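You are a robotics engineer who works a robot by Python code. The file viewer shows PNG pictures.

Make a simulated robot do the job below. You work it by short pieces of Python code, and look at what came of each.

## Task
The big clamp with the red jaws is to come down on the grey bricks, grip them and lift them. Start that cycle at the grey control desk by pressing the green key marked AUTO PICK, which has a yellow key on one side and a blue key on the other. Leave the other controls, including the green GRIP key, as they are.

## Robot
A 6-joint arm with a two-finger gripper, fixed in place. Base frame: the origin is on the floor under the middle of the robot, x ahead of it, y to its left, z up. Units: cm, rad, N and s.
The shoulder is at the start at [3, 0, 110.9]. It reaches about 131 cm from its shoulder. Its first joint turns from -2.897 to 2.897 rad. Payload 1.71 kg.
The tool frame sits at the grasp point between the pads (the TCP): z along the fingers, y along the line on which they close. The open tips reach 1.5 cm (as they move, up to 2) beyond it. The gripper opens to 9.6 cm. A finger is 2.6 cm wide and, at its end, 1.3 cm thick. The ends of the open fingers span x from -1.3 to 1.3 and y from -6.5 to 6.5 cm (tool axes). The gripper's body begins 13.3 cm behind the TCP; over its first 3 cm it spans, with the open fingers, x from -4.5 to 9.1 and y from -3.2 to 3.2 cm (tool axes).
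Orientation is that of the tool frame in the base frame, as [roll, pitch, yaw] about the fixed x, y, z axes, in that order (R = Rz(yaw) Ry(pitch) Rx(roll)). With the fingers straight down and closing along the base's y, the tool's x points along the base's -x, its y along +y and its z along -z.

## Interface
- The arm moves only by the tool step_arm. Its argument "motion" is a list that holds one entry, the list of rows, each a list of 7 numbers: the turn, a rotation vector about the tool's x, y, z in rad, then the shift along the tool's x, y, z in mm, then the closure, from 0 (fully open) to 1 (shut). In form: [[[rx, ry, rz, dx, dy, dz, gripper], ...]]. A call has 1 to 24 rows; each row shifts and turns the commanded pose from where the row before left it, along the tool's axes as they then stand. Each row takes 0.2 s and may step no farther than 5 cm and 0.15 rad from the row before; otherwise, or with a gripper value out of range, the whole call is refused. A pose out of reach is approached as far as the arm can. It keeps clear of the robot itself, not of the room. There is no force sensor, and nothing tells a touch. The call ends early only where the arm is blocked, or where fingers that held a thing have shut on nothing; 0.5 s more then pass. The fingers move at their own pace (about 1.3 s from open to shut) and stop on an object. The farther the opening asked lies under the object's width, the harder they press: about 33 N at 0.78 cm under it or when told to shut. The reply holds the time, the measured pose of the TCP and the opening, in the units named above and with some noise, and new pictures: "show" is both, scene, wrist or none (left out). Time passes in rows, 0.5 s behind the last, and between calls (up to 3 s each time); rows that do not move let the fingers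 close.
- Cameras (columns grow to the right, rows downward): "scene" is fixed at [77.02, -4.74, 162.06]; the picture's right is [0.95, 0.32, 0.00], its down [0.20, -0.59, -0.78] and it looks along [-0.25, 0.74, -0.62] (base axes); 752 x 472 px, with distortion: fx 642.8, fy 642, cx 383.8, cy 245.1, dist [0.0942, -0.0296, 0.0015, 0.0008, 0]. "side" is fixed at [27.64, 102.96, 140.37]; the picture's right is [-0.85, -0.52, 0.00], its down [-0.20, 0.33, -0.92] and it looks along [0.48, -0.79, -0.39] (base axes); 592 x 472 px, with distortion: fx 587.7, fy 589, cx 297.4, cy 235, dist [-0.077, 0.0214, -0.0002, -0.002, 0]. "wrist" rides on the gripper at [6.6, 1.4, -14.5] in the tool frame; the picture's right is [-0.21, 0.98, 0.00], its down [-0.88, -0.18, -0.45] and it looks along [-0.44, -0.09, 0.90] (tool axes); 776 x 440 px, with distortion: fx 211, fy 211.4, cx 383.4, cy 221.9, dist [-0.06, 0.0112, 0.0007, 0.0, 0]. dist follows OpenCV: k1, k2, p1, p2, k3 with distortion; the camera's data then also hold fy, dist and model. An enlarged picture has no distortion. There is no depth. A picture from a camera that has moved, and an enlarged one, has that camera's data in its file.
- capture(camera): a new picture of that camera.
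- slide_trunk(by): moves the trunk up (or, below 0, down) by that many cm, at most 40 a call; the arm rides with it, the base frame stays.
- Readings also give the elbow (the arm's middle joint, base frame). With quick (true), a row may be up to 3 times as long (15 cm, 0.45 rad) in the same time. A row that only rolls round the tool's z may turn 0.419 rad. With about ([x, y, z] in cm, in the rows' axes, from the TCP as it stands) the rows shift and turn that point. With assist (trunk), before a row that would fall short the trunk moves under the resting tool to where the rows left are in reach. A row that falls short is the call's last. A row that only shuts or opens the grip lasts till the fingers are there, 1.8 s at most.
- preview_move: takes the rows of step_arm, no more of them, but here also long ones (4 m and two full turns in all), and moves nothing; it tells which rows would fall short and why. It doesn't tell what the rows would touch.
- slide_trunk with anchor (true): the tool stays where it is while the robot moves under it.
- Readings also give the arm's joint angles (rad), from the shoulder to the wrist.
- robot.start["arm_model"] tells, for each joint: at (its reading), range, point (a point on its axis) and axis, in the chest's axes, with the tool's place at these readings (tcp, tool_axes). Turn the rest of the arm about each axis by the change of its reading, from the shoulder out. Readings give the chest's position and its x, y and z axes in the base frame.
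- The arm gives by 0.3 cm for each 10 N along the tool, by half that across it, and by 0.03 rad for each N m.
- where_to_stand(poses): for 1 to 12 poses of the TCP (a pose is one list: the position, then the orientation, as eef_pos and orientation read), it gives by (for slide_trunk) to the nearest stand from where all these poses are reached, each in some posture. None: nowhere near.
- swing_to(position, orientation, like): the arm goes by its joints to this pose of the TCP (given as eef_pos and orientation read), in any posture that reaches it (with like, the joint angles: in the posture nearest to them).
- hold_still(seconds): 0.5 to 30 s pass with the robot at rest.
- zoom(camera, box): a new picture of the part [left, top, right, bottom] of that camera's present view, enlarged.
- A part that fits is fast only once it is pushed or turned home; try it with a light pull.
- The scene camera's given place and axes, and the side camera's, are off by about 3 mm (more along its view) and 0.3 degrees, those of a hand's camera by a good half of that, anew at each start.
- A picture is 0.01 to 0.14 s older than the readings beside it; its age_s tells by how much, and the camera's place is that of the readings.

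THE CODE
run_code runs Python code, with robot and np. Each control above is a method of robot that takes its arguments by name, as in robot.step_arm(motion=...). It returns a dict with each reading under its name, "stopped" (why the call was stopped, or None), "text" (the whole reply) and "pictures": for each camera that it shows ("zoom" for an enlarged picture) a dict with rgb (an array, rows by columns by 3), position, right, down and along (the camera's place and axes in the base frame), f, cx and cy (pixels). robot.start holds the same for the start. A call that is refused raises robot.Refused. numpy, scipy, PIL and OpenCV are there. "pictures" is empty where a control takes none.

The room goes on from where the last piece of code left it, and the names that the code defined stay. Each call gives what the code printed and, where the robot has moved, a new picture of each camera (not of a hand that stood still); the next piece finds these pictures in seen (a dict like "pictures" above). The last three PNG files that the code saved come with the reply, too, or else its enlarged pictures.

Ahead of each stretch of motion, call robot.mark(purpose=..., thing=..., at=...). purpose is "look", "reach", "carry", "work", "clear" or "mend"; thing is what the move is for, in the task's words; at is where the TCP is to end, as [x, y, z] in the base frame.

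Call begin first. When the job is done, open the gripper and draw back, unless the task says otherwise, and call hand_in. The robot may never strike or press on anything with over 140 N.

Request:
begin()

```text
The code runs in /workdir/runs/start0.
clock: 0.0
eef_pos: [46.25, 31.25, 120.91]
orientation: [3.139, -0.001, 3.142]
opening: 9.61
joint angles: [-0.651, -0.049, 0.0, 1.876, -0.009, 1.559, 0.649]
elbow: [0.94, -1.44, 160.76]
trunk travel left (down, up): [-27.6, 11.4]
chest position: [1.73, 0.09, 110.83]
chest axes: [[0.9999, 0.0004, -0.0156], [-0.0005, 1.0, -0.0001], [0.0156, 0.0001, 0.9999]]
at 0 s; pictures: scene, wrist, side
```

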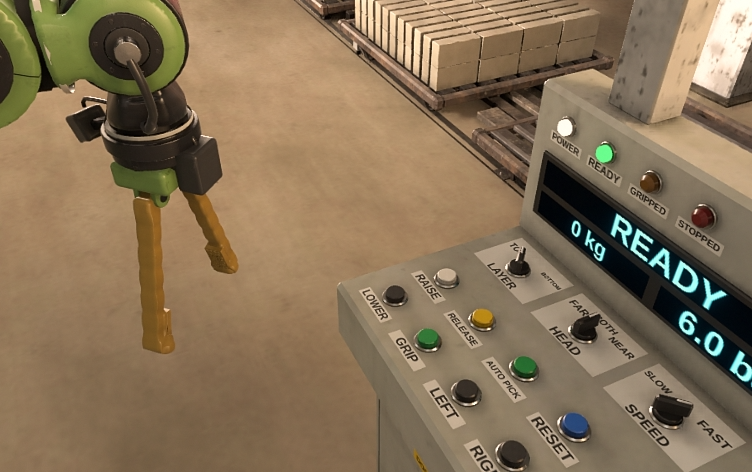

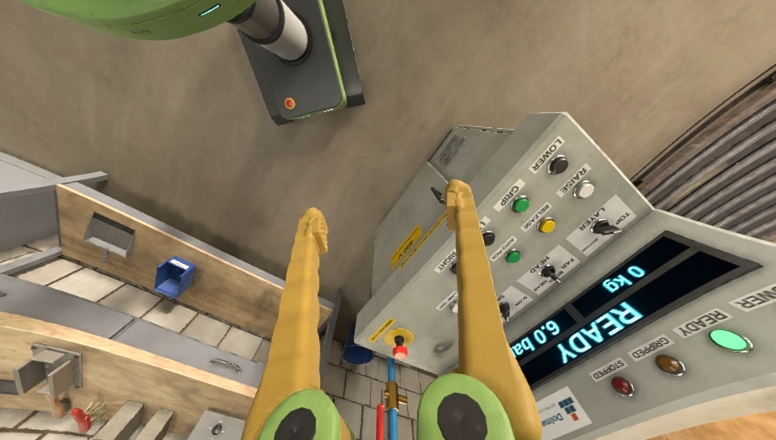

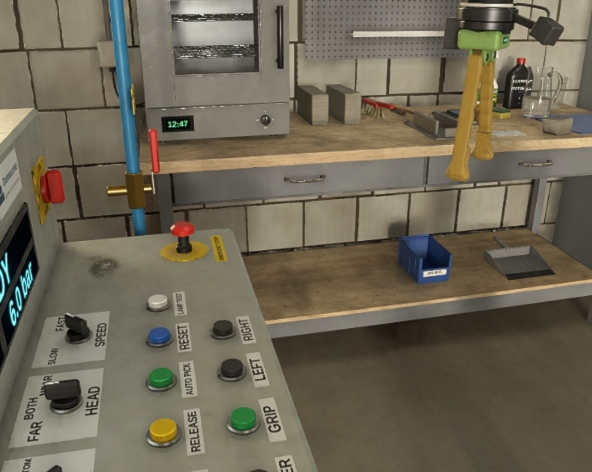

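```python
from PIL import Image
print(robot.start.keys())
print(robot.start["arm_model"])
for k,v in robot.start["pictures"].items():
    print(k,{a:b for a,b in v.items() if a!='rgb'})
z1=robot.zoom(camera="scene",box=[440,290,620,450])
z2=robot.zoom(camera="side",box=[110,310,270,460])
for z in (z1,z2):
    print({a:(b if a!='rgb' else b.shape) for a,b in z['pictures']['zoom'].items()})
Image.fromarray(z1['pictures']['zoom']['rgb']).save('z1.png')
Image.fromarray(z2['pictures']['zoom']['rgb']).save('z2.png')
```

```text
dict_keys(['stopped', 'text', 'clock', 'eef_pos', 'orientation', 'opening', 'joint angles', 'elbow', 'trunk travel left (down, up)', 'chest position', 'chest axes', 'pictures', 'arm_model'])
{'at': [-0.65014, -0.048, 0.0, 1.87658, -0.00803, 1.55858, 0.64961], 'range': [[-2.86234, 2.86234], [-0.90757, 1.46608], [0.0, 0.0], [0.48869, 2.9147], [-2.86234, 2.86234], [-2.00713, 2.00713], [-3.00197, 3.00197]], 'point': [[1.55, -0.01, -17.74], [1.27, -0.01, 0.06], [0.46, -0.44, 15.01], [-1.42, -1.46, 49.89], [33.77, 25.14, 36.56], [41.73, 31.19, 36.69], [41.93, 31.2, 30.19]], 'axis': [[0.0156, 0.0001, -0.9999], [0.0, 0.0, 0.0], [0.0, 0.0, 0.0], [0.0, 0.0, 0.0], [0.7959, 0.6053, 0.0124], [-0.6051, 0.796, -0.0173], [0.0301, 0.0011, -0.9996]], 'slides': [False, False, False, False, False, False, False], 'tcp': [42.49, 31.22, 11.5], 'tool_axes': [[-0.9996, -0.0006, -0.0301], [-0.0007, 1.0, 0.0011], [0.0301, 0.0011, -0.9996]]}
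scene {'position': array([ 77.02,  -4.74, 162.06]), 'right': array([0.9484, 0.3171, 0.    ]), 'down': array([ 0.1974, -0.5905, -0.7826]), 'along': array([-0.2481,  0.7422, -0.6226]), 'f': 642.8, 'cx': 383.8, 'cy': 245.1, 'fy': 642.0, 'dist': array([ 0.0942, -0.0296,  0.0015,  0.0008,  0.    ]), 'model': 'radial', 'age_s': 0.038}
wrist {'position': array([ 39.73,  32.64, 135.38]), 'right': array([ 0.2054,  0.9787, -0.0018]), 'down': array([ 0.8773, -0.1832,  0.4436]), 'along': array([ 0.4338, -0.0926, -0.8962]), 'f': 211.0, 'cx': 383.4, 'cy': 221.9, 'fy': 211.4, 'dist': array([-0.06  ,  0.0112,  0.0007,  0.    ,  0.    ]), 'model': 'radial', 'age_s': 0.027}
side {'position': array([ 27.64, 102.96, 140.37]), 'right': array([-0.8526, -0.5225,  0.    ]), 'down': array([-0.2027,  0.3307, -0.9217]), 'along': array([ 0.4816, -0.7859, -0.3879]), 'f': 587.7, 'cx': 297.4, 'cy': 235.0, 'fy': 589.0, 'dist': array([-0.077 ,  0.0214, -0.0002, -0.002 ,  0.    ]), 'model': 'radial', 'age_s': 0.045}
{'position': array([ 77.02,  -4.74, 162.06]), 'right': array([0.9484, 0.3171, 0.    ]), 'down': array([ 0.1974, -0.5905, -0.7826]), 'along': array([-0.2481,  0.7422, -0.6226]), 'f': 1910.7, 'cx': -53.2, 'cy': -131.5, 'age_s': 0.038, 'rgb': (472, 752, 3)}
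{'position': array([ 27.64, 102.96, 140.37]), 'right': array([-0.8526, -0.5225,  0.    ]), 'down': array([-0.2027,  0.3307, -0.9217]), 'along': array([ 0.4816, -0.7859, -0.3879]), 'f': 1823.2, 'cx': 633.7, 'cy': -232.6, 'age_s': 0.045, 'rgb': (476, 592, 3)}
at 0 s; pictures: z1.png, z2.png
```

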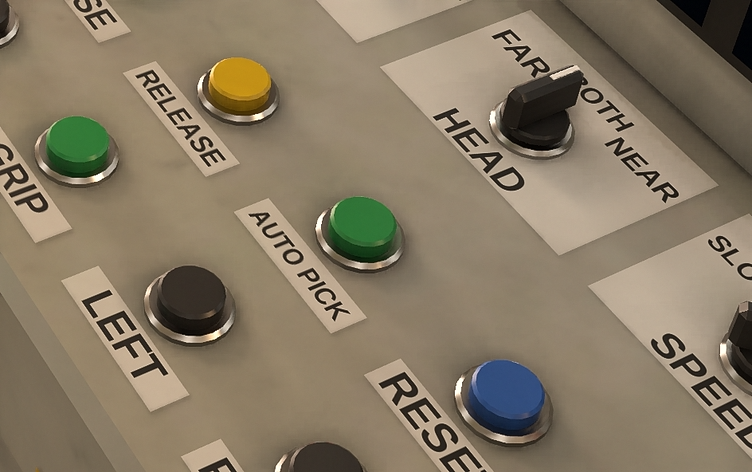

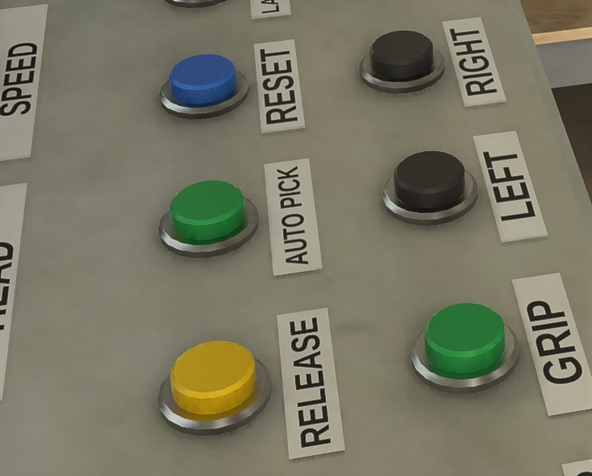

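```python
import cv2
def ray(p,u,v):
    if 'dist' in p:
        K=np.array([[p['f'],0,p['cx']],[0,p['fy'],p['cy']],[0,0,1]])
        x,y=cv2.undistortPoints(np.array([[[u,v]]],float),K,np.array(p['dist']))[0,0]
    else:
        x,y=(u-p['cx'])/p['f'],(v-p['cy'])/p['f']
    d=p['along']+x*p['right']+y*p['down']
    return np.array(p['position']),d/np.linalg.norm(d)
def tri(rs):
    A=np.zeros((3,3));b=np.zeros(3)
    for o,d in rs:
        M=np.eye(3)-np.outer(d,d);A+=M;b+=M@o
    X=np.linalg.solve(A,b)
    return X,[float(np.linalg.norm(np.cross(X-o,d))) for o,d in rs]
def proj(p,X):
    d=np.array(X)-p['position']
    c=np.array([d@p['right'],d@p['down'],d@p['along']])
    if 'dist' in p:
        K=np.array([[p['f'],0,p['cx']],[0,p['fy'],p['cy']],[0,0,1]])
        return cv2.projectPoints(c[None],np.zeros(3),np.zeros(3),K,np.array(p['dist']))[0][0,0]
    return np.array([p['cx']+p['f']*c[0]/c[2],p['cy']+p['f']*c[1]/c[2]])
A=z1['pictures']['zoom'];B=z2['pictures']['zoom']
pts={'auto':((363,219.5),(207.5,202)),'release':((240,79),(213,365)),'reset':((508,386),(202,72.5)),'grip':((77.5,139),(465,327)),'left':((192,290),(429.5,172))}
P={}
for k,(a,b) in pts.items():
    X,e=tri([ray(A,*a),ray(B,*b)]);P[k]=X;print(k,X.round(2),np.round(e,2), proj(robot.start['pictures']['wrist'],X).round(1))
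Q=np.array(list(P.values()));c=Q.mean(0);n=np.linalg.svd(Q-c)[2][2];n*=np.sign(n[2]);print(n,(Q-c)@n,np.degrees(np.arccos(n[2])))
z3=robot.zoom(camera="wrist",box=[460,170,620,290])
C=z3['pictures']['zoom']
print({a:(b if a!='rgb' else b.shape) for a,b in C.items()})
for k in P: print(k,proj(C,P[k]).round(1))
Image.fromarray(C['rgb']).save('z3.png')
z4=robot.zoom(camera="scene",box=[460,90,752,472])
Image.fromarray(z4['pictures']['zoom']['rgb']).save('z4.png')
z5=robot.zoom(camera="scene",box=[300,0,752,200])
Image.fromarray(z5['pictures']['zoom']['rgb']).save('z5.png')
```

```text
auto [76.46 57.95 93.6 ] [0.11 0.11] [514.1 258.6]
release [69.16 65.26 93.64] [0.07 0.07] [547.8 227.8]
reset [83.82 50.59 93.59] [0.1 0.1] [484.1 285.7]
grip [62.45 58.67 93.64] [0.1 0.1] [521.9 206.6]
left [69.78 51.35 93.6 ] [0.13 0.13] [488.2 240.8]
[ 0.00139156 -0.00237226  0.99999622] [-0.00765866  0.00302188  0.0046354   0.00164261 -0.00164123] 0.15757976933307943
{'position': array([ 39.73,  32.64, 135.38]), 'right': array([ 0.2054,  0.9787, -0.0018]), 'down': array([ 0.8773, -0.1832,  0.4436]), 'along': array([ 0.4338, -0.0926, -0.8962]), 'f': 728.2, 'cx': -182.4, 'cy': 192.1, 'age_s': 0.027, 'rgb': (443, 776, 3)}
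auto [279.8 321.4]
release [405.1 212.6]
reset [171.7 415.6]
grip [308.1 137.7]
left [184.6 257.9]
at 0 s; pictures: z3.png, z4.png, z5.png
```

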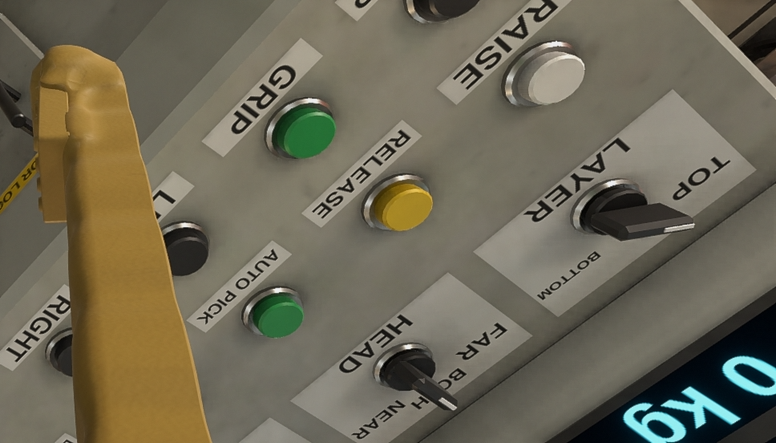

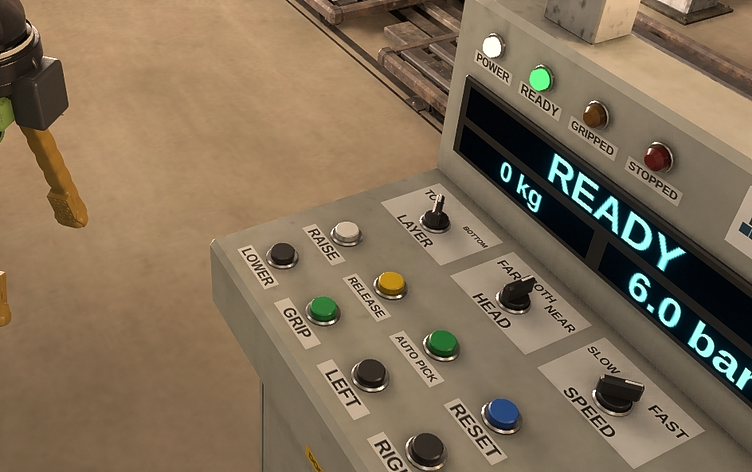

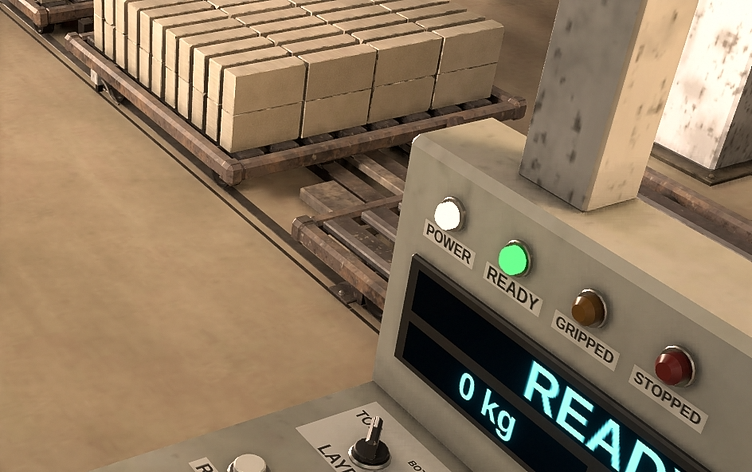

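```python
from scipy.spatial.transform import Rotation as Rot
S=robot.start['pictures']
X,e=tri([ray(A,363,219.5),ray(B,207.5,202),ray(C,280.5,316)]);print('auto3',X,e)
key=X
def onz(p,u,v,z):
    o,d=ray(p,u,v);return o+d*(z-o[2])/d[2]
u=np.array([.707,.707,0])
for nm,px in {'wall foot L':(522,228),'wall foot R':(750,425)}.items():
    W=onz(S['scene'],*px,92.2);print(nm,W.round(1),(W-key)@u)
print('ready lamp',tri([ray(S['scene'],604,153),ray(S['wrist'],729,340)]))
print('head knob',tri([ray(S['scene'],583,329),ray(S['side'],64,401)]))
def pose(r): return np.array(r['eef_pos'],float),Rot.from_euler('xyz',r['orientation']).as_matrix()
Rd=np.array([[-1,0,0],[0,1,0],[0,0,-1.]])
def rows_for(p0,R0,path,grips,R1=None):
    rows=[];p=p0.copy();R=R0.copy();n=len(path)
    rv=Rot.from_matrix(R0.T@R1).as_rotvec()/n if R1 is not None else np.zeros(3)
    for q,g in zip(path,grips):
        d=R.T@(q-p)*10
        rows.append([*map(float,rv),*map(float,d),float(g)]);p=q;R=R@Rot.from_rotvec(rv).as_matrix()
    return rows
p0,R0=pose(robot.start)
hover=np.array([key[0],key[1],99.5])
ctrl=np.array([key[0]-2,key[1]-1.8,110.])
N=16
t=np.arange(1,N+1)/N;s=3*t**2-2*t**3
path=[(1-a)**2*p0+2*a*(1-a)*ctrl+a*a*hover for a in s]
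rows=rows_for(p0,R0,path,np.clip(t*1.5,0,1),Rd)
print(np.round([np.linalg.norm(r[3:6]) for r in rows],1))
print(robot.preview_move(motion=[rows+[[0,0,0,0,0,48,1]]])['text'])
```

```text
auto3 [76.35525708 58.03581523 93.51940358] [0.20395954232145644, 0.1303561320629501, 0.2190517820034719]
wall foot L [71.2 91.1 92.2] 19.72188496633255
wall foot R [104.5  58.6  92.2] 20.320801471801726
ready lamp (array([ 81.08589186,  80.30526342, 115.52105315]), [0.0659927222747688, 0.06599272227476399])
head knob (array([83.470034  , 68.04236266, 92.99237396]), [0.055330701274707864, 0.05533070127469236])
[ 8.8 24.3 36.4 44.8 49.5 50.8 49.1 45.3 39.9 33.7 27.4 21.5 16.2 11.5
  7.1  2.4]
would fall short: row 4, 5, 6, 7, 8, 9, 10, 11, 12, 13, 14, 15, 16, 17 (row 4: the arm would meet the robot's body; short by 4.3 cm and 0.0 rad; another posture of the arm reaches the last pose; with assist the robot looks for a place from which the rows are in reach)
at 0 s; pictures: scene, wrist, side
```

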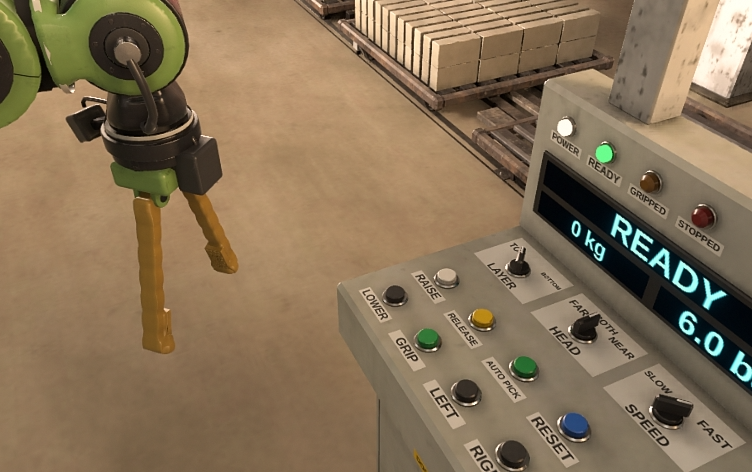

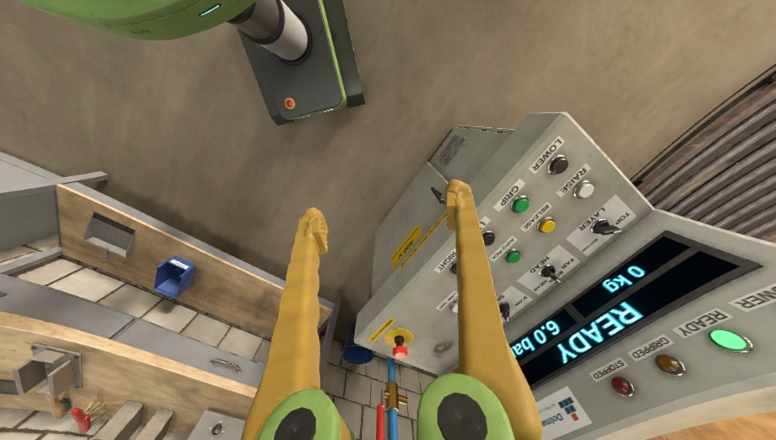

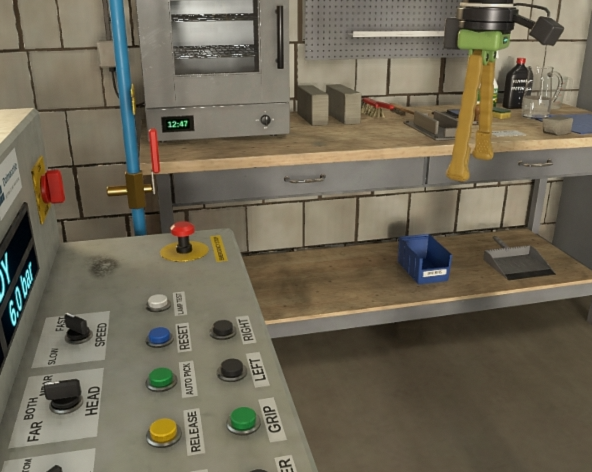

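```python
N=18
t=np.arange(1,N+1)/N;s=3*t**2-2*t**3
path=[(1-a)**2*p0+2*a*(1-a)*ctrl+a*a*hover for a in s]
for nm,g in {'open':t*0,'closing':np.clip(t*1.5,0,1),'shut':t*0+1}.items():
    rows=rows_for(p0,R0,path,g,Rd)
    print(nm,robot.preview_move(motion=[rows+[[0,0,0,0,0,48,float(g[-1])]]])['text'])
print(np.round(rows,3))
path2=[p0+(hover-p0)*a for a in s]
print('straight',robot.preview_move(motion=[rows_for(p0,R0,path2,t*0,Rd)])['text'])
print(robot.where_to_stand(poses=[[*hover,np.pi,0,np.pi],[key[0],key[1],94.5,np.pi,0,np.pi]])['text'])
```

```text
open would fall short: row 4, 5, 6, 7, 8, 9, 10, 11, 12, 13, 14, 15, 16, 17, 19 (row 4: the arm would meet the robot's body; short by 2.3 cm and 0.0 rad; another posture of the arm reaches the last pose; with assist the robot looks for a place from which the rows are in reach)
closing would fall short: row 4, 5, 6, 7, 8, 9, 10, 11, 12, 13, 14, 15, 16, 17, 19 (row 4: the arm would meet the robot's body; short by 2.3 cm and 0.0 rad; another posture of the arm reaches the last pose; with assist the robot looks for a place from which the rows are in reach)
shut would fall short: row 4, 5, 6, 7, 8, 9, 10, 11, 12, 13, 14, 15, 16, 17, 19 (row 4: the arm would meet the robot's body; short by 2.3 cm and 0.0 rad; another posture of the arm reaches the last pose; with assist the robot looks for a place from which the rows are in reach)
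[[  0.     -0.      0.     -4.995   4.43    1.952   1.   ]
 [  0.     -0.      0.    -13.988  12.408   5.55    1.   ]
 [  0.     -0.      0.    -21.25   18.852   8.687   1.   ]
 [  0.     -0.      0.    -26.593  23.594  11.36    1.   ]
 [  0.     -0.      0.    -29.973  26.597  13.569   1.   ]
 [  0.     -0.      0.    -31.469  27.928  15.315   1.   ]
 [  0.     -0.      0.    -31.26   27.746  16.601   1.   ]
 [  0.     -0.      0.    -29.599  26.277  17.433   1.   ]
 [  0.     -0.      0.    -26.798  23.795  17.816   1.   ]
 [  0.     -0.      0.    -23.2    20.605  17.755   1.   ]
 [  0.     -0.      0.    -19.159  17.022  17.257   1.   ]
 [  0.     -0.      0.    -15.02   13.35   16.327   1.   ]
 [  0.     -0.      0.    -11.092   9.865  14.97    1.   ]
 [  0.     -0.      0.     -7.63    6.792  13.19    1.   ]
 [  0.     -0.      0.     -4.813   4.29   10.991   1.   ]
 [  0.     -0.      0.     -2.718   2.428   8.372   1.   ]
 [  0.     -0.      0.     -1.302   1.166   5.334   1.   ]
 [  0.     -0.      0.     -0.378   0.339   1.873   1.   ]]
straight would fall short: row 5, 6, 7, 8, 9, 10, 11, 12, 13, 14, 15, 16, 17, 18 (row 5: the arm would meet the robot's body; short by 1.5 cm and 0.0 rad; another posture of the arm reaches the last pose; with assist the robot looks for a place from which the rows are in reach)
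by: 10.0
at 0 s; pictures: scene, wrist, side
```

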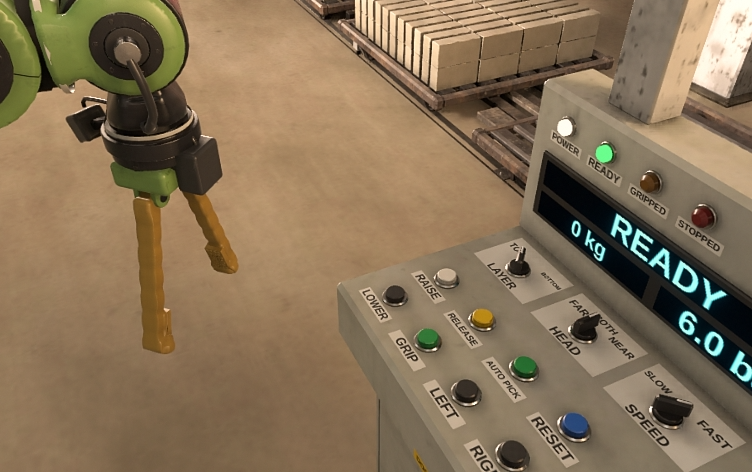

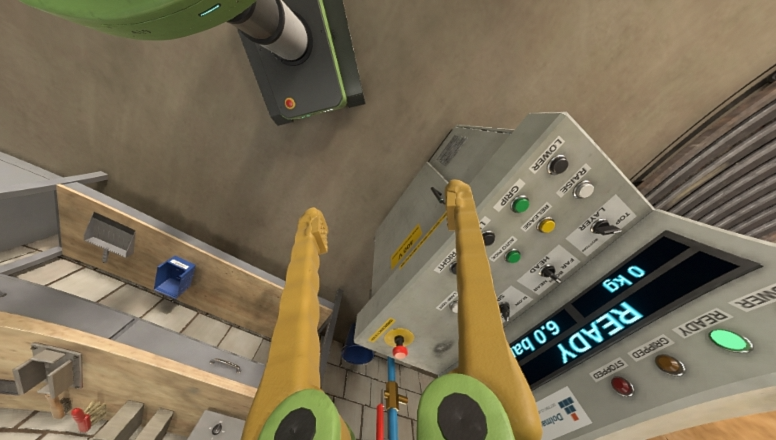

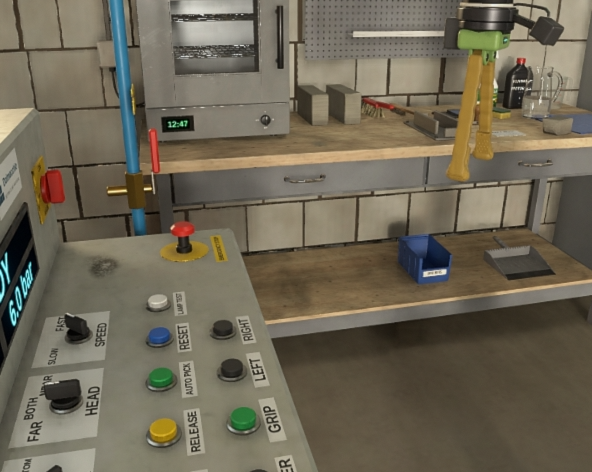

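```python
def pv(target,R1=None,n=12):
    path=[p0+(np.array(target)-p0)*a for a in np.arange(1,n+1)/n]
    r=robot.preview_move(motion=[rows_for(p0,R0,path,[1]*n,R1)])
    return r['text']
ur=np.array([.785,.62,0]);ut=np.array([-.62,.785,0])
print('out',pv(p0+ur*30))
print('down',pv(p0+[0,0,-24]))
print('up',pv(p0+[0,0,12]))
print('tang',pv(p0+ut*20))
press=np.array([key[0],key[1],94.7])
for yaw in (-0.9,-0.4,0,0.3,0.65,1.0):
    for lean in (0,0.1,0.2):
        R1=Rot.from_rotvec(-ut*lean).as_matrix()@Rot.from_rotvec([0,0,yaw]).as_matrix()@Rd
        print(yaw,lean,R1[:,2].round(2),pv(hover,R1)[:170])
```

```text
out would fall short: row 4, 5, 6, 7, 8, 9, 10, 11, 12 (row 4: the arm would meet the robot's body; short by 2.3 cm and 0.0 rad; another posture of the arm reaches the last pose; with assist the robot looks for a place from which the rows are in reach)
down would fall short: row 8, 9, 10, 11, 12 (row 8: the arm would meet the robot's body; short by 1.0 cm and 0.0 rad; another posture of the arm reaches the last pose; with assist the robot looks for a place from which the rows are in reach)
up every row is in reach
tang every row is in reach
-0.9 0 [ 0.  0. -1.] would fall short: row 2, 3, 4, 5, 6, 7, 8, 9, 10, 11, 12 (row 2: the arm would meet the robot's body; short by 0.5 cm and 0.017 rad; another posture of the arm reaches th
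-0.9 0.1 [ 0.08  0.06 -1.  ] would fall short: row 3, 4, 5, 6, 7, 8, 9, 10, 11, 12 (row 3: the arm would meet the robot's body; short by 3.9 cm and 0.07 rad; another posture of the arm reaches the la
-0.9 0.2 [ 0.16  0.12 -0.98] would fall short: row 3, 4, 5, 6, 7, 8, 9, 10, 11, 12 (row 3: the arm would meet the robot's body; short by 3.4 cm and 0.07 rad; another posture of the arm reaches the la
-0.4 0 [ 0.  0. -1.] would fall short: row 2, 3, 4, 5, 6, 7, 8, 9, 10, 11, 12 (row 2: the arm would meet the robot's body; short by 0.5 cm and 0.0 rad; another posture of the arm reaches the 
-0.4 0.1 [ 0.08  0.06 -1.  ] would fall short: row 3, 4, 5, 6, 7, 8, 9, 10, 11, 12 (row 3: the arm would meet the robot's body; short by 3.9 cm and 0.035 rad; another posture of the arm reaches the l
-0.4 0.2 [ 0.16  0.12 -0.98] would fall short: row 3, 4, 5, 6, 7, 8, 9, 10, 11, 12 (row 3: the arm would meet the robot's body; short by 3.5 cm and 0.035 rad; another posture of the arm reaches the l
0 0 [ 0.  0. -1.] would fall short: row 2, 3, 4, 5, 6, 7, 8, 9, 10, 11, 12 (row 2: the arm would meet the robot's body; short by 0.5 cm and 0.0 rad; another posture of the arm reaches the 
0 0.1 [ 0.08  0.06 -1.  ] would fall short: row 3, 4, 5, 6, 7, 8, 9, 10, 11, 12 (row 3: the arm would meet the robot's body; short by 3.9 cm and 0.0 rad; another posture of the arm reaches the las
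0 0.2 [ 0.16  0.12 -0.98] would fall short: row 3, 4, 5, 6, 7, 8, 9, 10, 11, 12 (row 3: the arm would meet the robot's body; short by 3.6 cm and 0.017 rad; another posture of the arm reaches the l
0.3 0 [ 0.  0. -1.] would fall short: row 2, 3, 4, 5, 6, 7, 8, 9, 10, 11, 12 (row 2: the arm would meet the robot's body; short by 0.5 cm and 0.0 rad; another posture of the arm reaches the 
0.3 0.1 [ 0.08  0.06 -1.  ] would fall short: row 3, 4, 5, 6, 7, 8, 9, 10, 11, 12 (row 3: the arm would meet the robot's body; short by 3.9 cm and 0.035 rad; another posture of the arm reaches the l
0.3 0.2 [ 0.16  0.12 -0.98] would fall short: row 3, 4, 5, 6, 7, 8, 9, 10, 11, 12 (row 3: the arm would meet the robot's body; short by 3.6 cm and 0.035 rad; another posture of the arm reaches the l
0.65 0 [ 0.  0. -1.] would fall short: row 2, 3, 4, 5, 6, 7, 8, 9, 10, 11, 12 (row 2: the arm would meet the robot's body; short by 0.5 cm and 0.0 rad; another posture of the arm reaches the 
0.65 0.1 [ 0.08  0.06 -1.  ] would fall short: row 3, 4, 5, 6, 7, 8, 9, 10, 11, 12 (row 3: the arm would meet the robot's body; short by 3.9 cm and 0.052 rad; another posture of the arm reaches the l
0.65 0.2 [ 0.16  0.12 -0.98] would fall short: row 3, 4, 5, 6, 7, 8, 9, 10, 11, 12 (row 3: the arm would meet the robot's body; short by 3.7 cm and 0.052 rad; another posture of the arm reaches the l
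1.0 0 [ 0.  0. -1.] would fall short: row 2, 3, 4, 5, 6, 7, 8, 9, 10, 11, 12 (row 2: the arm would meet the robot's body; short by 0.5 cm and 0.017 rad; another posture of the arm reaches th
1.0 0.1 [ 0.08  0.06 -1.  ] would fall short: row 3, 4, 5, 6, 7, 8, 9, 10, 11, 12 (row 3: the arm would meet the robot's body; short by 3.9 cm and 0.087 rad; another posture of the arm reaches the l
1.0 0.2 [ 0.16  0.12 -0.98] would fall short: row 3, 4, 5, 6, 7, 8, 9, 10, 11, 12 (row 3: the arm would meet the robot's body; short by 3.9 cm and 0.087 rad; another posture of the arm reaches the l
at 0 s; pictures: scene, wrist, side
```

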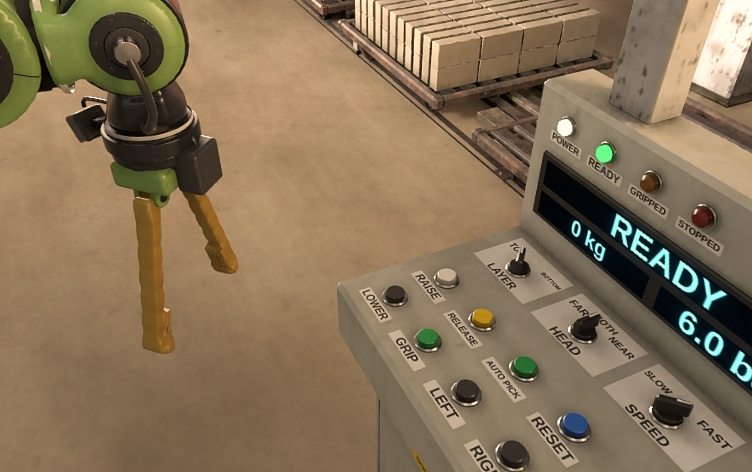

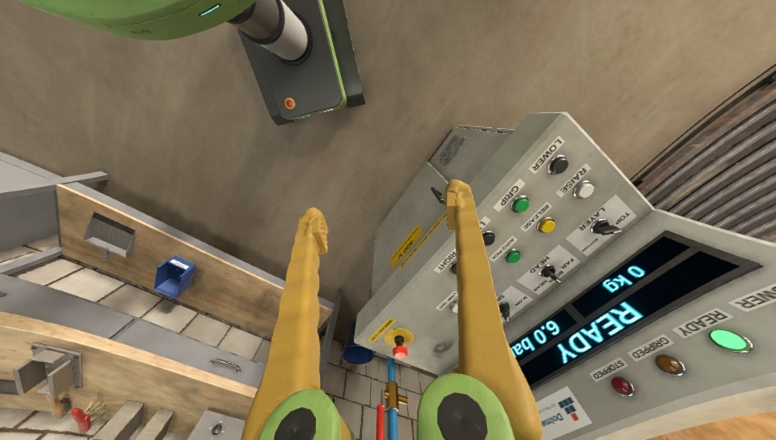

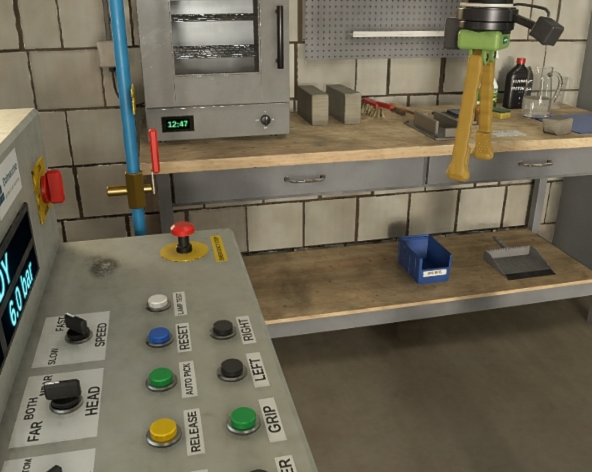

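```python
def pvpath(ws,R1=None,step=4.5):
    path=[];p=p0
    for w in ws:
        w=np.array(w,float);n=max(1,int(np.ceil(np.linalg.norm(w-p)/step)))
        path+= [p+(w-p)*a for a in np.arange(1,n+1)/n];p=w
    if len(path)>24: return pvpath(ws,R1,step*1.2)
    return len(path),robot.preview_move(motion=[rows_for(p0,R0,path,[1]*len(path),R1)])['text']
print('one row',pv(hover,Rd,1))
print('one row press',pv(press,Rd,1))
for q in path[::2]+[hover,press]:
    print(q.round(1),robot.where_to_stand(poses=[[*map(float,q),np.pi,0,np.pi]])['text'])
print('all',robot.where_to_stand(poses=[[*map(float,q),np.pi,0,np.pi] for q in path[::2]+[hover,press]])['text'])
for ang in (0,0.3,0.5,0.8,1.0):
    d=np.array([np.cos(ang),np.sin(ang),0])
    print(ang,pvpath([np.array([3,0,121])+53*d,np.array([3,0,105])+93*d]))
print('high',pvpath([p0+ur*10+[0,0,15],[key[0],key[1],125],hover]))
```

```text
one row would fall short: row 1 (row 1: the arm would meet the robot's body; short by 38.5 cm and 0.0 rad; another posture of the arm reaches the last pose; with assist the robot looks for a place from which the rows are in reach)
one row press would fall short: row 1 (row 1: the arm would meet the robot's body; short by 40.8 cm and 0.0 rad; another posture of the arm reaches the last pose; with assist the robot looks for a place from which the rows are in reach)
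[ 46.7  31.7 120.7] by: 0.0
[ 50.3  34.8 119.3] by: 0.0
[ 55.9  39.9 116.8] by: 0.0
[ 62.2  45.4 113.6] by: 0.0
[ 67.8  50.4 110.1] by: 10.0
[ 72.1  54.2 106.6] by: 10.0
[ 74.7  56.5 103.5] by: 10.0
[ 75.9  57.6 101.1] by: 10.0
[76.3 58.  99.7] by: 10.0
[76.4 58.  99.5] by: 10.0
[76.4 58.  94.7] by: 0.0
all by: 0.0
0 (18, 'every row is in reach')
0.3 (14, 'every row is in reach')
0.5 (12, 'every row is in reach')
0.8 (13, "would fall short: row 5, 6, 7, 8, 9, 10, 11, 12, 13 (row 5: the arm would meet the robot's body; short by 3.6 cm and 0.0 rad; another posture of the arm reaches the last pose; with assist the robot looks for a place from which the rows are in reach)")
1.0 (15, "would fall short: row 7, 8, 9, 10, 11, 12, 13, 14, 15 (row 7: the arm would meet the robot's body; short by 3.1 cm and 0.0 rad; another posture of the arm reaches the last pose; with assist the robot looks for a place from which the rows are in reach)")
high (19, "would fall short: row 5, 6, 7, 8, 9, 10, 11, 12, 13, 15, 16, 17, 18, 19 (row 5: the arm would meet the robot's body; short by 0.4 cm and 0.0 rad; another posture of the arm reaches the last pose; with assist the robot looks for a place from which the rows are in reach)")
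at 0 s; pictures: scene, wrist, side
```

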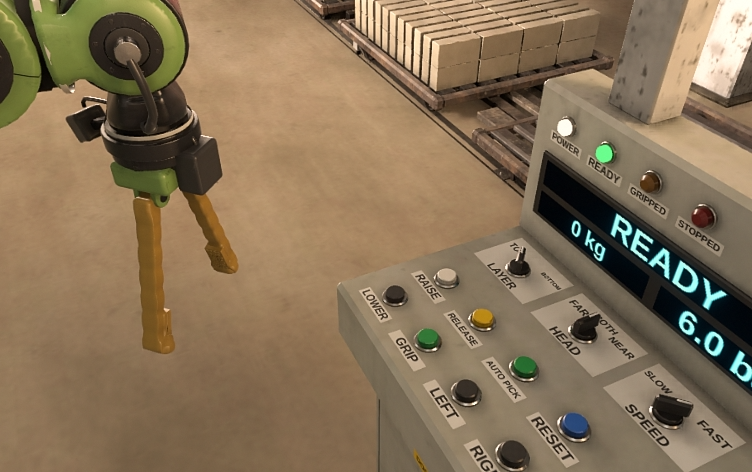

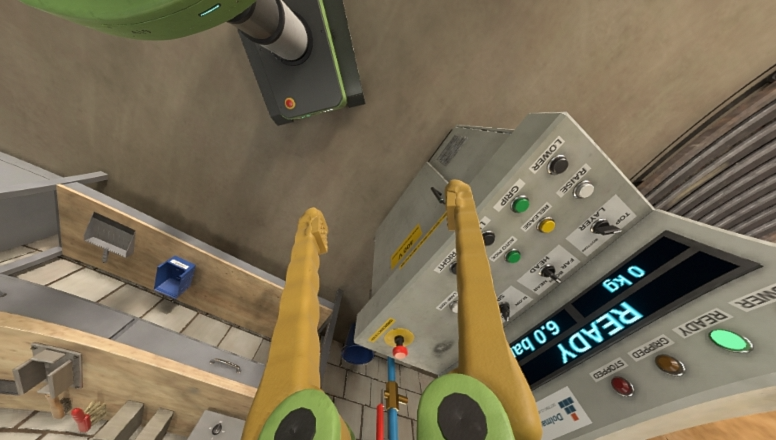

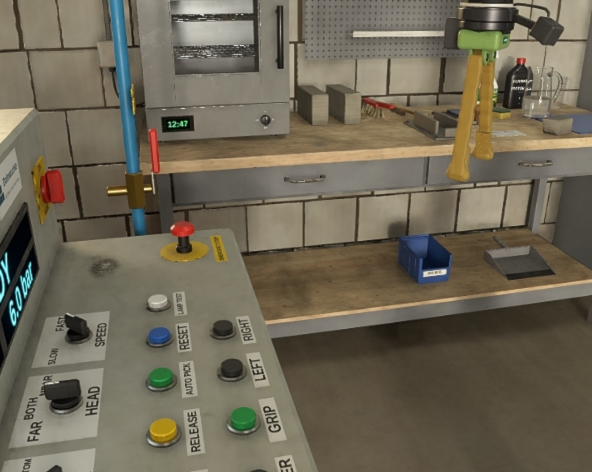

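```python
def cyl(ang,r,z): return np.array([3+r*np.cos(ang),r*np.sin(ang),z])
rk=np.hypot(key[0]-3,key[1]);ak=np.arctan2(key[1],key[0]-3);print(rk,ak,np.arctan2(p0[1],p0[0]-3))
def short(x): return (x[0],x[1][:120])
for ang in (0.52,0.55,0.58,0.6,0.62):
    print(ang,short(pvpath([cyl(ang,55,120),cyl(ang,rk,104)])))
for z in (110,105,101,99,97,95):
    print('z',z,short(pvpath([cyl(.5,58,119),cyl(.5,rk,z),cyl(ak,rk,z)],step=3.5)))
```

```text
93.53688892713708 0.6693279939987128 0.6256960552181607
0.52 (12, 'every row is in reach')
0.55 (12, 'every row is in reach')
0.58 (11, 'every row is in reach')
0.6 (11, 'every row is in reach')
0.62 (11, "would fall short: row 3, 4, 5, 6, 7, 8, 9, 10, 11 (row 3: the arm would meet the robot's body; short by 2.1 cm and 0.0 r")
z 110 (19, 'every row is in reach')
z 105 (19, 'every row is in reach')
z 101 (20, 'every row is in reach')
z 99 (20, 'every row is in reach')
z 97 (20, 'every row is in reach')
z 95 (21, 'every row is in reach')
at 0 s; pictures: scene, wrist, side
```

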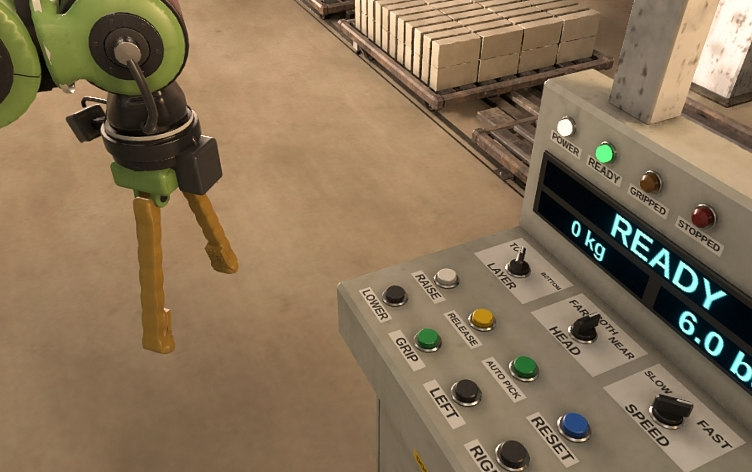

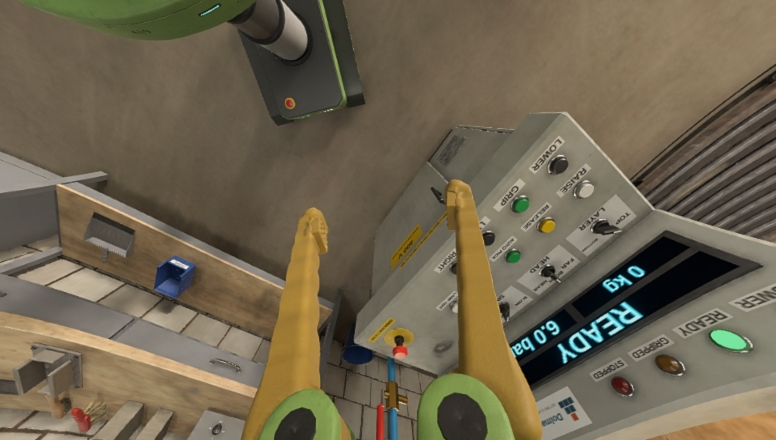

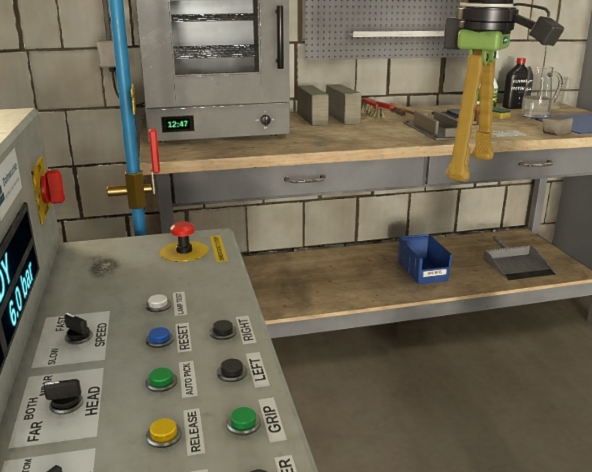

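```python
for r_,z in ((62,118),(66,117),(70,116),(75,114),(80,112),(85,110),(90,107)):
    print(r_,short(pvpath([cyl(.56,56,120),cyl(.56,r_,z),cyl(.72,r_,z)],step=2.5)))
def bez(cp,s):
    cp=[np.array(c,float) for c in cp]
    while len(cp)>1: cp=[(1-s)*a+s*b for a,b in zip(cp[:-1],cp[1:])]
    return cp[0]
def smooth(cp,N):
    ss=np.linspace(0,1,400);Q=np.array([bez(cp,a) for a in ss]);L=np.r_[0,np.cumsum(np.linalg.norm(np.diff(Q,axis=0),axis=1))]
    t=np.arange(1,N+1)/N;l=(3*t**2-2*t**3)*L[-1]
    return [bez(cp,np.interp(a,L,ss)) for a in l]
N=18
path=smooth([p0,[62,32,118],[key[0],key[1]-1,111],hover],N)
for q in path: print(q.round(1),round(np.arctan2(q[1],q[0]-3),3),round(np.hypot(q[1],q[0]-3),1))
rows=rows_for(p0,R0,path,np.clip(np.arange(1,N+1)/10,0,1),Rd)
print(np.round([np.linalg.norm(r[3:6]) for r in rows],1))
print(robot.preview_move(motion=[rows+[[0,0,0,0,0,25,1]]*2+[[0,0,0,0,0,-40,1]]*3])['text'])
```

```text
62 (9, "would fall short: row 7, 8, 9 (row 7: the arm would meet the robot's body; short by 1.7 cm and 0.0 rad; the last pose is")
66 (12, 'every row is in reach')
70 (13, 'every row is in reach')
75 (15, 'every row is in reach')
80 (19, 'every row is in reach')
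85 (21, 'every row is in reach')
90 (23, 'every row is in reach')
[ 46.7  31.3 120.8] 0.621 53.7
[ 47.9  31.4 120.6] 0.611 54.8
[ 49.8  31.8 120.2] 0.597 56.5
[ 52.1  32.6 119.6] 0.586 58.9
[ 54.8  33.9 118.9] 0.579 61.9
[ 57.6  35.6 117.9] 0.578 65.2
[ 60.5  37.8 116.9] 0.582 68.8
[ 63.3  40.3 115.6] 0.59 72.5
[ 65.9  43.1 114.2] 0.6 76.3
[ 68.4  45.9 112.6] 0.613 79.9
[ 70.6  48.8 110.9] 0.625 83.3
[ 72.5  51.4 109.1] 0.637 86.4
[ 74.   53.8 107.1] 0.648 89.1
[ 75.2  55.7 105. ] 0.657 91.2
[ 75.9  57.  102.9] 0.664 92.6
[ 76.3  57.7 101.1] 0.667 93.3
[76.3 58.  99.9] 0.669 93.5
[76.4 58.  99.5] 0.669 93.5
[ 4.4 12.4 19.5 25.5 30.6 34.6 37.6 39.7 40.7 40.7 39.7 37.6 34.6 30.6
 25.5 19.5 12.4  4.4]
every row is in reach
at 0 s; pictures: scene, wrist, side
```

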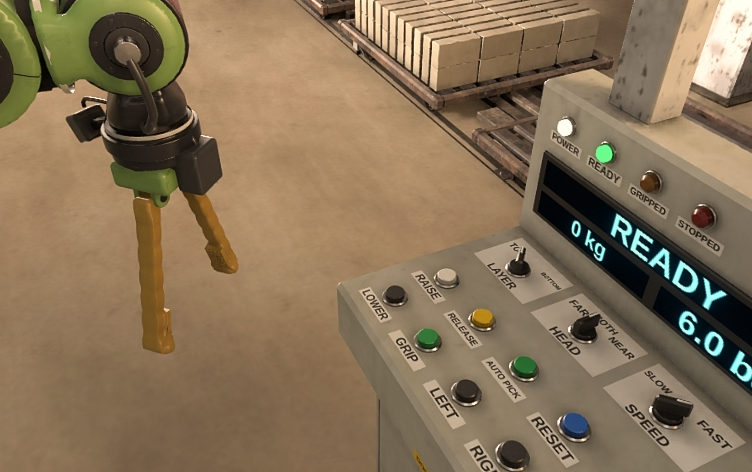

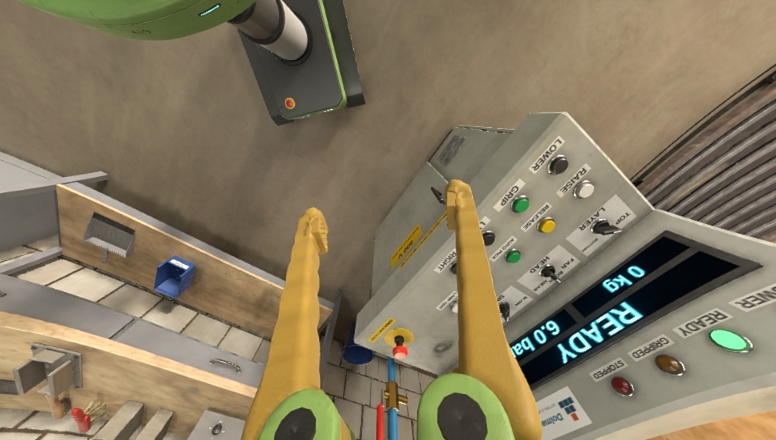

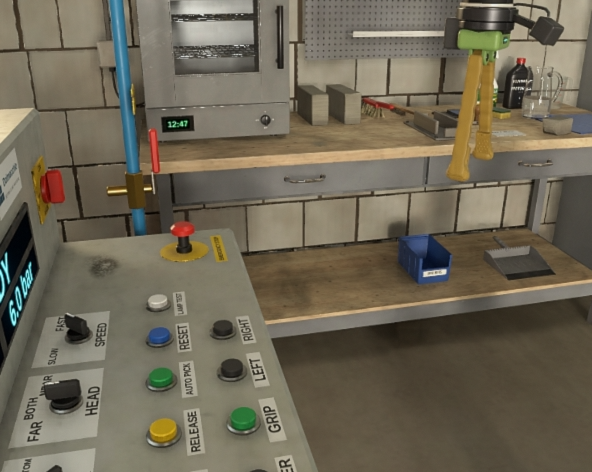

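```python
robot.mark(purpose="reach",thing="green key marked AUTO PICK",at=[float(x) for x in hover])
r=robot.step_arm(motion=[rows])
print(r['text'])
za=robot.zoom(camera="scene",box=[455,300,595,400])['pictures']['zoom']
zb=robot.zoom(camera="side",box=[100,305,220,405])['pictures']['zoom']
zc=robot.zoom(camera="wrist",box=[320,170,450,260])['pictures']['zoom']
p1,R1=pose(r)
for nm,z in (('a',za),('b',zb),('c',zc)):
    Image.fromarray(z['rgb']).save(nm+'.png');print(nm,proj(z,key).round(1),proj(z,p1).round(1),proj(z,p1+2*R1[:,2]).round(1))
```

```text
clock: 4.8
eef_pos: [76.3, 58.0, 99.61]
orientation: [-3.14, 0.0, 3.141]
opening: 0.03
joint angles: [-0.682, 0.89, 0.0, 1.934, -0.01, 1.559, 0.682]
elbow: [33.07, 24.37, 142.35]
joints allow a turn about the tool's z of: [2.269, -3.665]
trunk travel left (down, up): [-27.6, 11.4]
chest position: [1.76, 0.1, 110.83]
chest axes: [[0.9999, 0.0002, -0.0159], [-0.0002, 1.0, -0.0002], [0.0159, 0.0002, 0.9999]]
a [370.2 302.4] [397.1 158.3] [387.3 207.2]
b [299.3 331.3] [281.3 145.4] [288.2 207.7]
c [389.5 110.1] [389.5 232.1] [388.4 183. ]
at 5 s; pictures: scene, wrist, side, a.png, b.png, c.png
```

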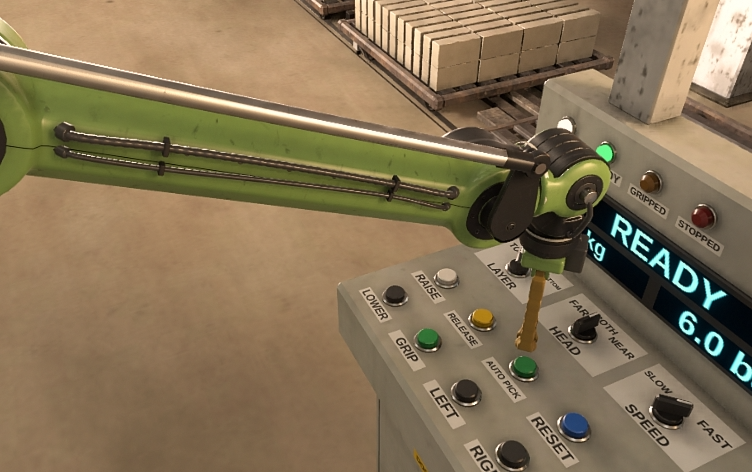

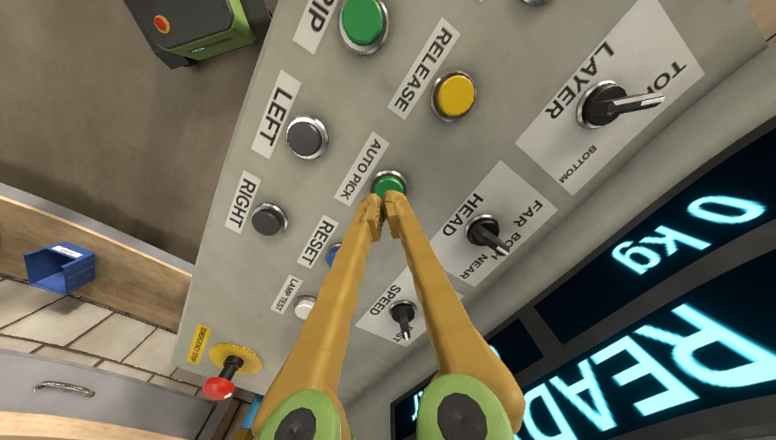

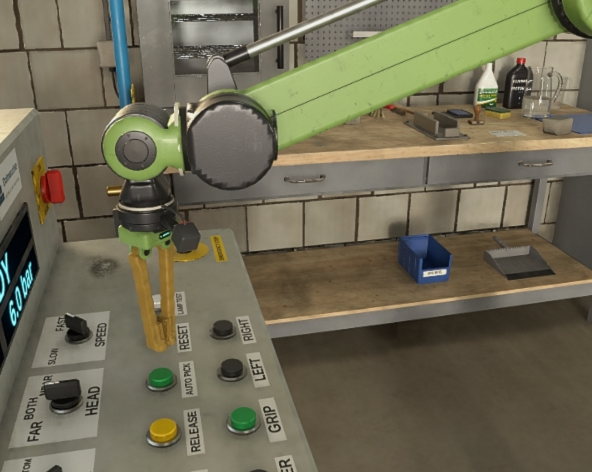

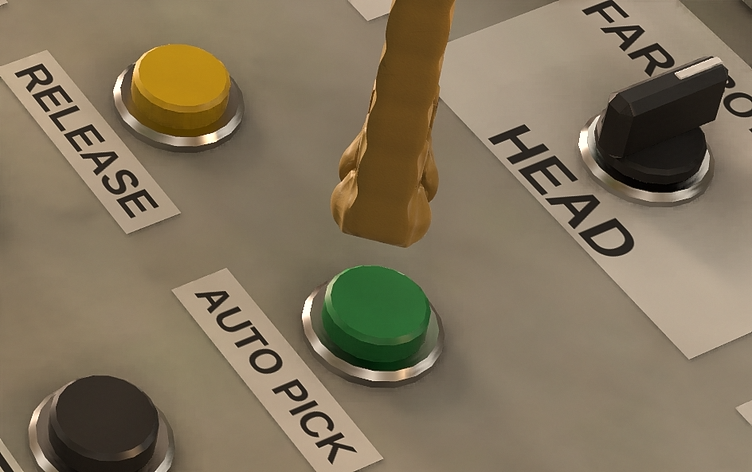

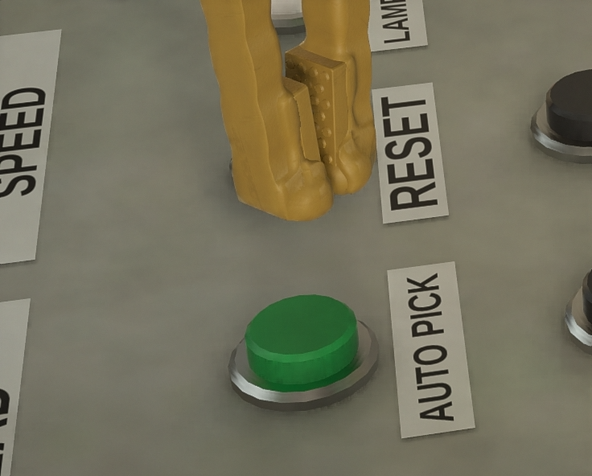

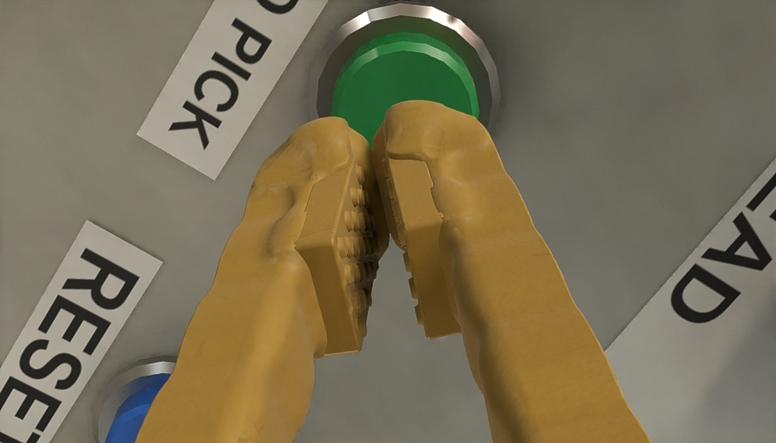

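```python
print(tri([ray(za,377.5,300.5),ray(zb,301.5,325)]))
print(tri([ray(za,377.5,300.5),ray(zb,301.5,325),ray(zc,406,110)]))
print(tri([ray(C,280.5,316),ray(zc,406,110)]))
print(onz(zc,406,110,93.55))
def ony(p,u,v,y):
    o,d=ray(p,u,v);return o+d*(y-o[1])/d[1]
for h in (1.1,1.3,1.5):
    print(h,ony(za,374.5,239.5,p1[1]-h).round(2),ony(zb,267,211,p1[1]+h).round(2))
k2=np.array([76.45,58.25,93.55])
ims=[]
for z in (za,zb,zc):
    im=z['rgb'].copy()
    for a in np.linspace(0,2*np.pi,40):
        q=proj(z,k2+1.7*np.array([np.cos(a),np.sin(a),0]));cv2.circle(im,tuple(int(round(x)) for x in q),1,(255,0,255),-1)
    for sx in(-1,1):
        for sy in (-1,1):
            q=proj(z,p1+R1@np.array([sx*1.0,sy*1.3,2]));cv2.circle(im,tuple(int(round(x)) for x in q),2,(0,0,255),-1)
    ims.append(im[:440,180:540])
Image.fromarray(np.hstack(ims)).save('o.png')
```

```text
(array([76.46745575, 57.94575649, 93.67882153]), [0.10513019363444068, 0.1051301936344253])
(array([76.41555373, 58.14938279, 93.64533909]), [0.14954217278237755, 0.21965391800493056, 0.23044433205820875])
(array([76.59453265, 58.3609453 , 92.94772202]), [0.020596016154725054, 0.020596016154710267])
[76.41275784 58.3740359  93.55      ]
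1.1 [76.15 56.9  97.35] [75.93 59.1  98.27]
1.3 [76.15 56.7  97.56] [75.71 59.3  98.46]
1.5 [76.15 56.5  97.77] [75.49 59.5  98.65]
at 5 s; pictures: o.png
```

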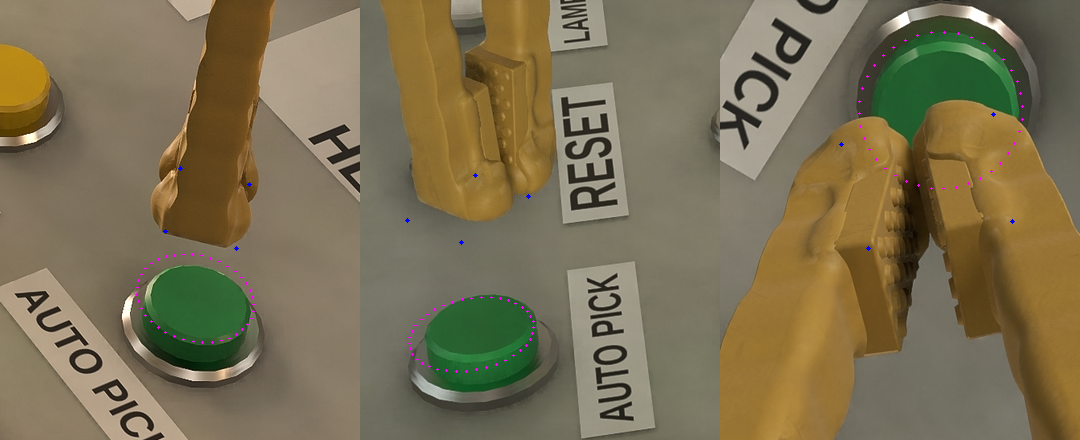

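```python
off=np.array([0.2,0.35,0])
dz=[0.8,2.0,3.1,3.8,4.25,4.6,4.9];fr=[.3,.7,1,1,1,1,1]
path=[p1+off*f-np.array([0,0,d]) for d,f in zip(dz,fr)]
rows=rows_for(p1,R1,path,[1]*len(path))
print(robot.preview_move(motion=[rows])['text'])
robot.mark(purpose="work",thing="green key marked AUTO PICK",at=[float(x) for x in path[-1]])
r=robot.step_arm(motion=[rows]);print(r['text'])
za=robot.zoom(camera="scene",box=[455,300,595,400])['pictures']['zoom']
zb=robot.zoom(camera="side",box=[100,305,220,405])['pictures']['zoom']
for nm,z in (('a',za),('b',zb)): Image.fromarray(z['rgb']).save(nm+'.png')
```

```text
every row is in reach
clock: 6.5
eef_pos: [76.57, 58.4, 94.77]
orientation: [-3.141, 0.0, 3.141]
opening: 0.03
joint angles: [-0.684, 0.941, 0.0, 1.998, -0.01, 1.559, 0.682]
elbow: [34.5, 25.39, 140.39]
joints allow a turn about the tool's z of: [2.269, -3.665]
trunk travel left (down, up): [-27.6, 11.4]
chest position: [1.73, 0.09, 110.84]
chest axes: [[0.9999, 0.0001, -0.0156], [-0.0001, 1.0, 0.0], [0.0156, 0.0, 0.9999]]
at 8 s; pictures: scene, wrist, side, a.png, b.png
```

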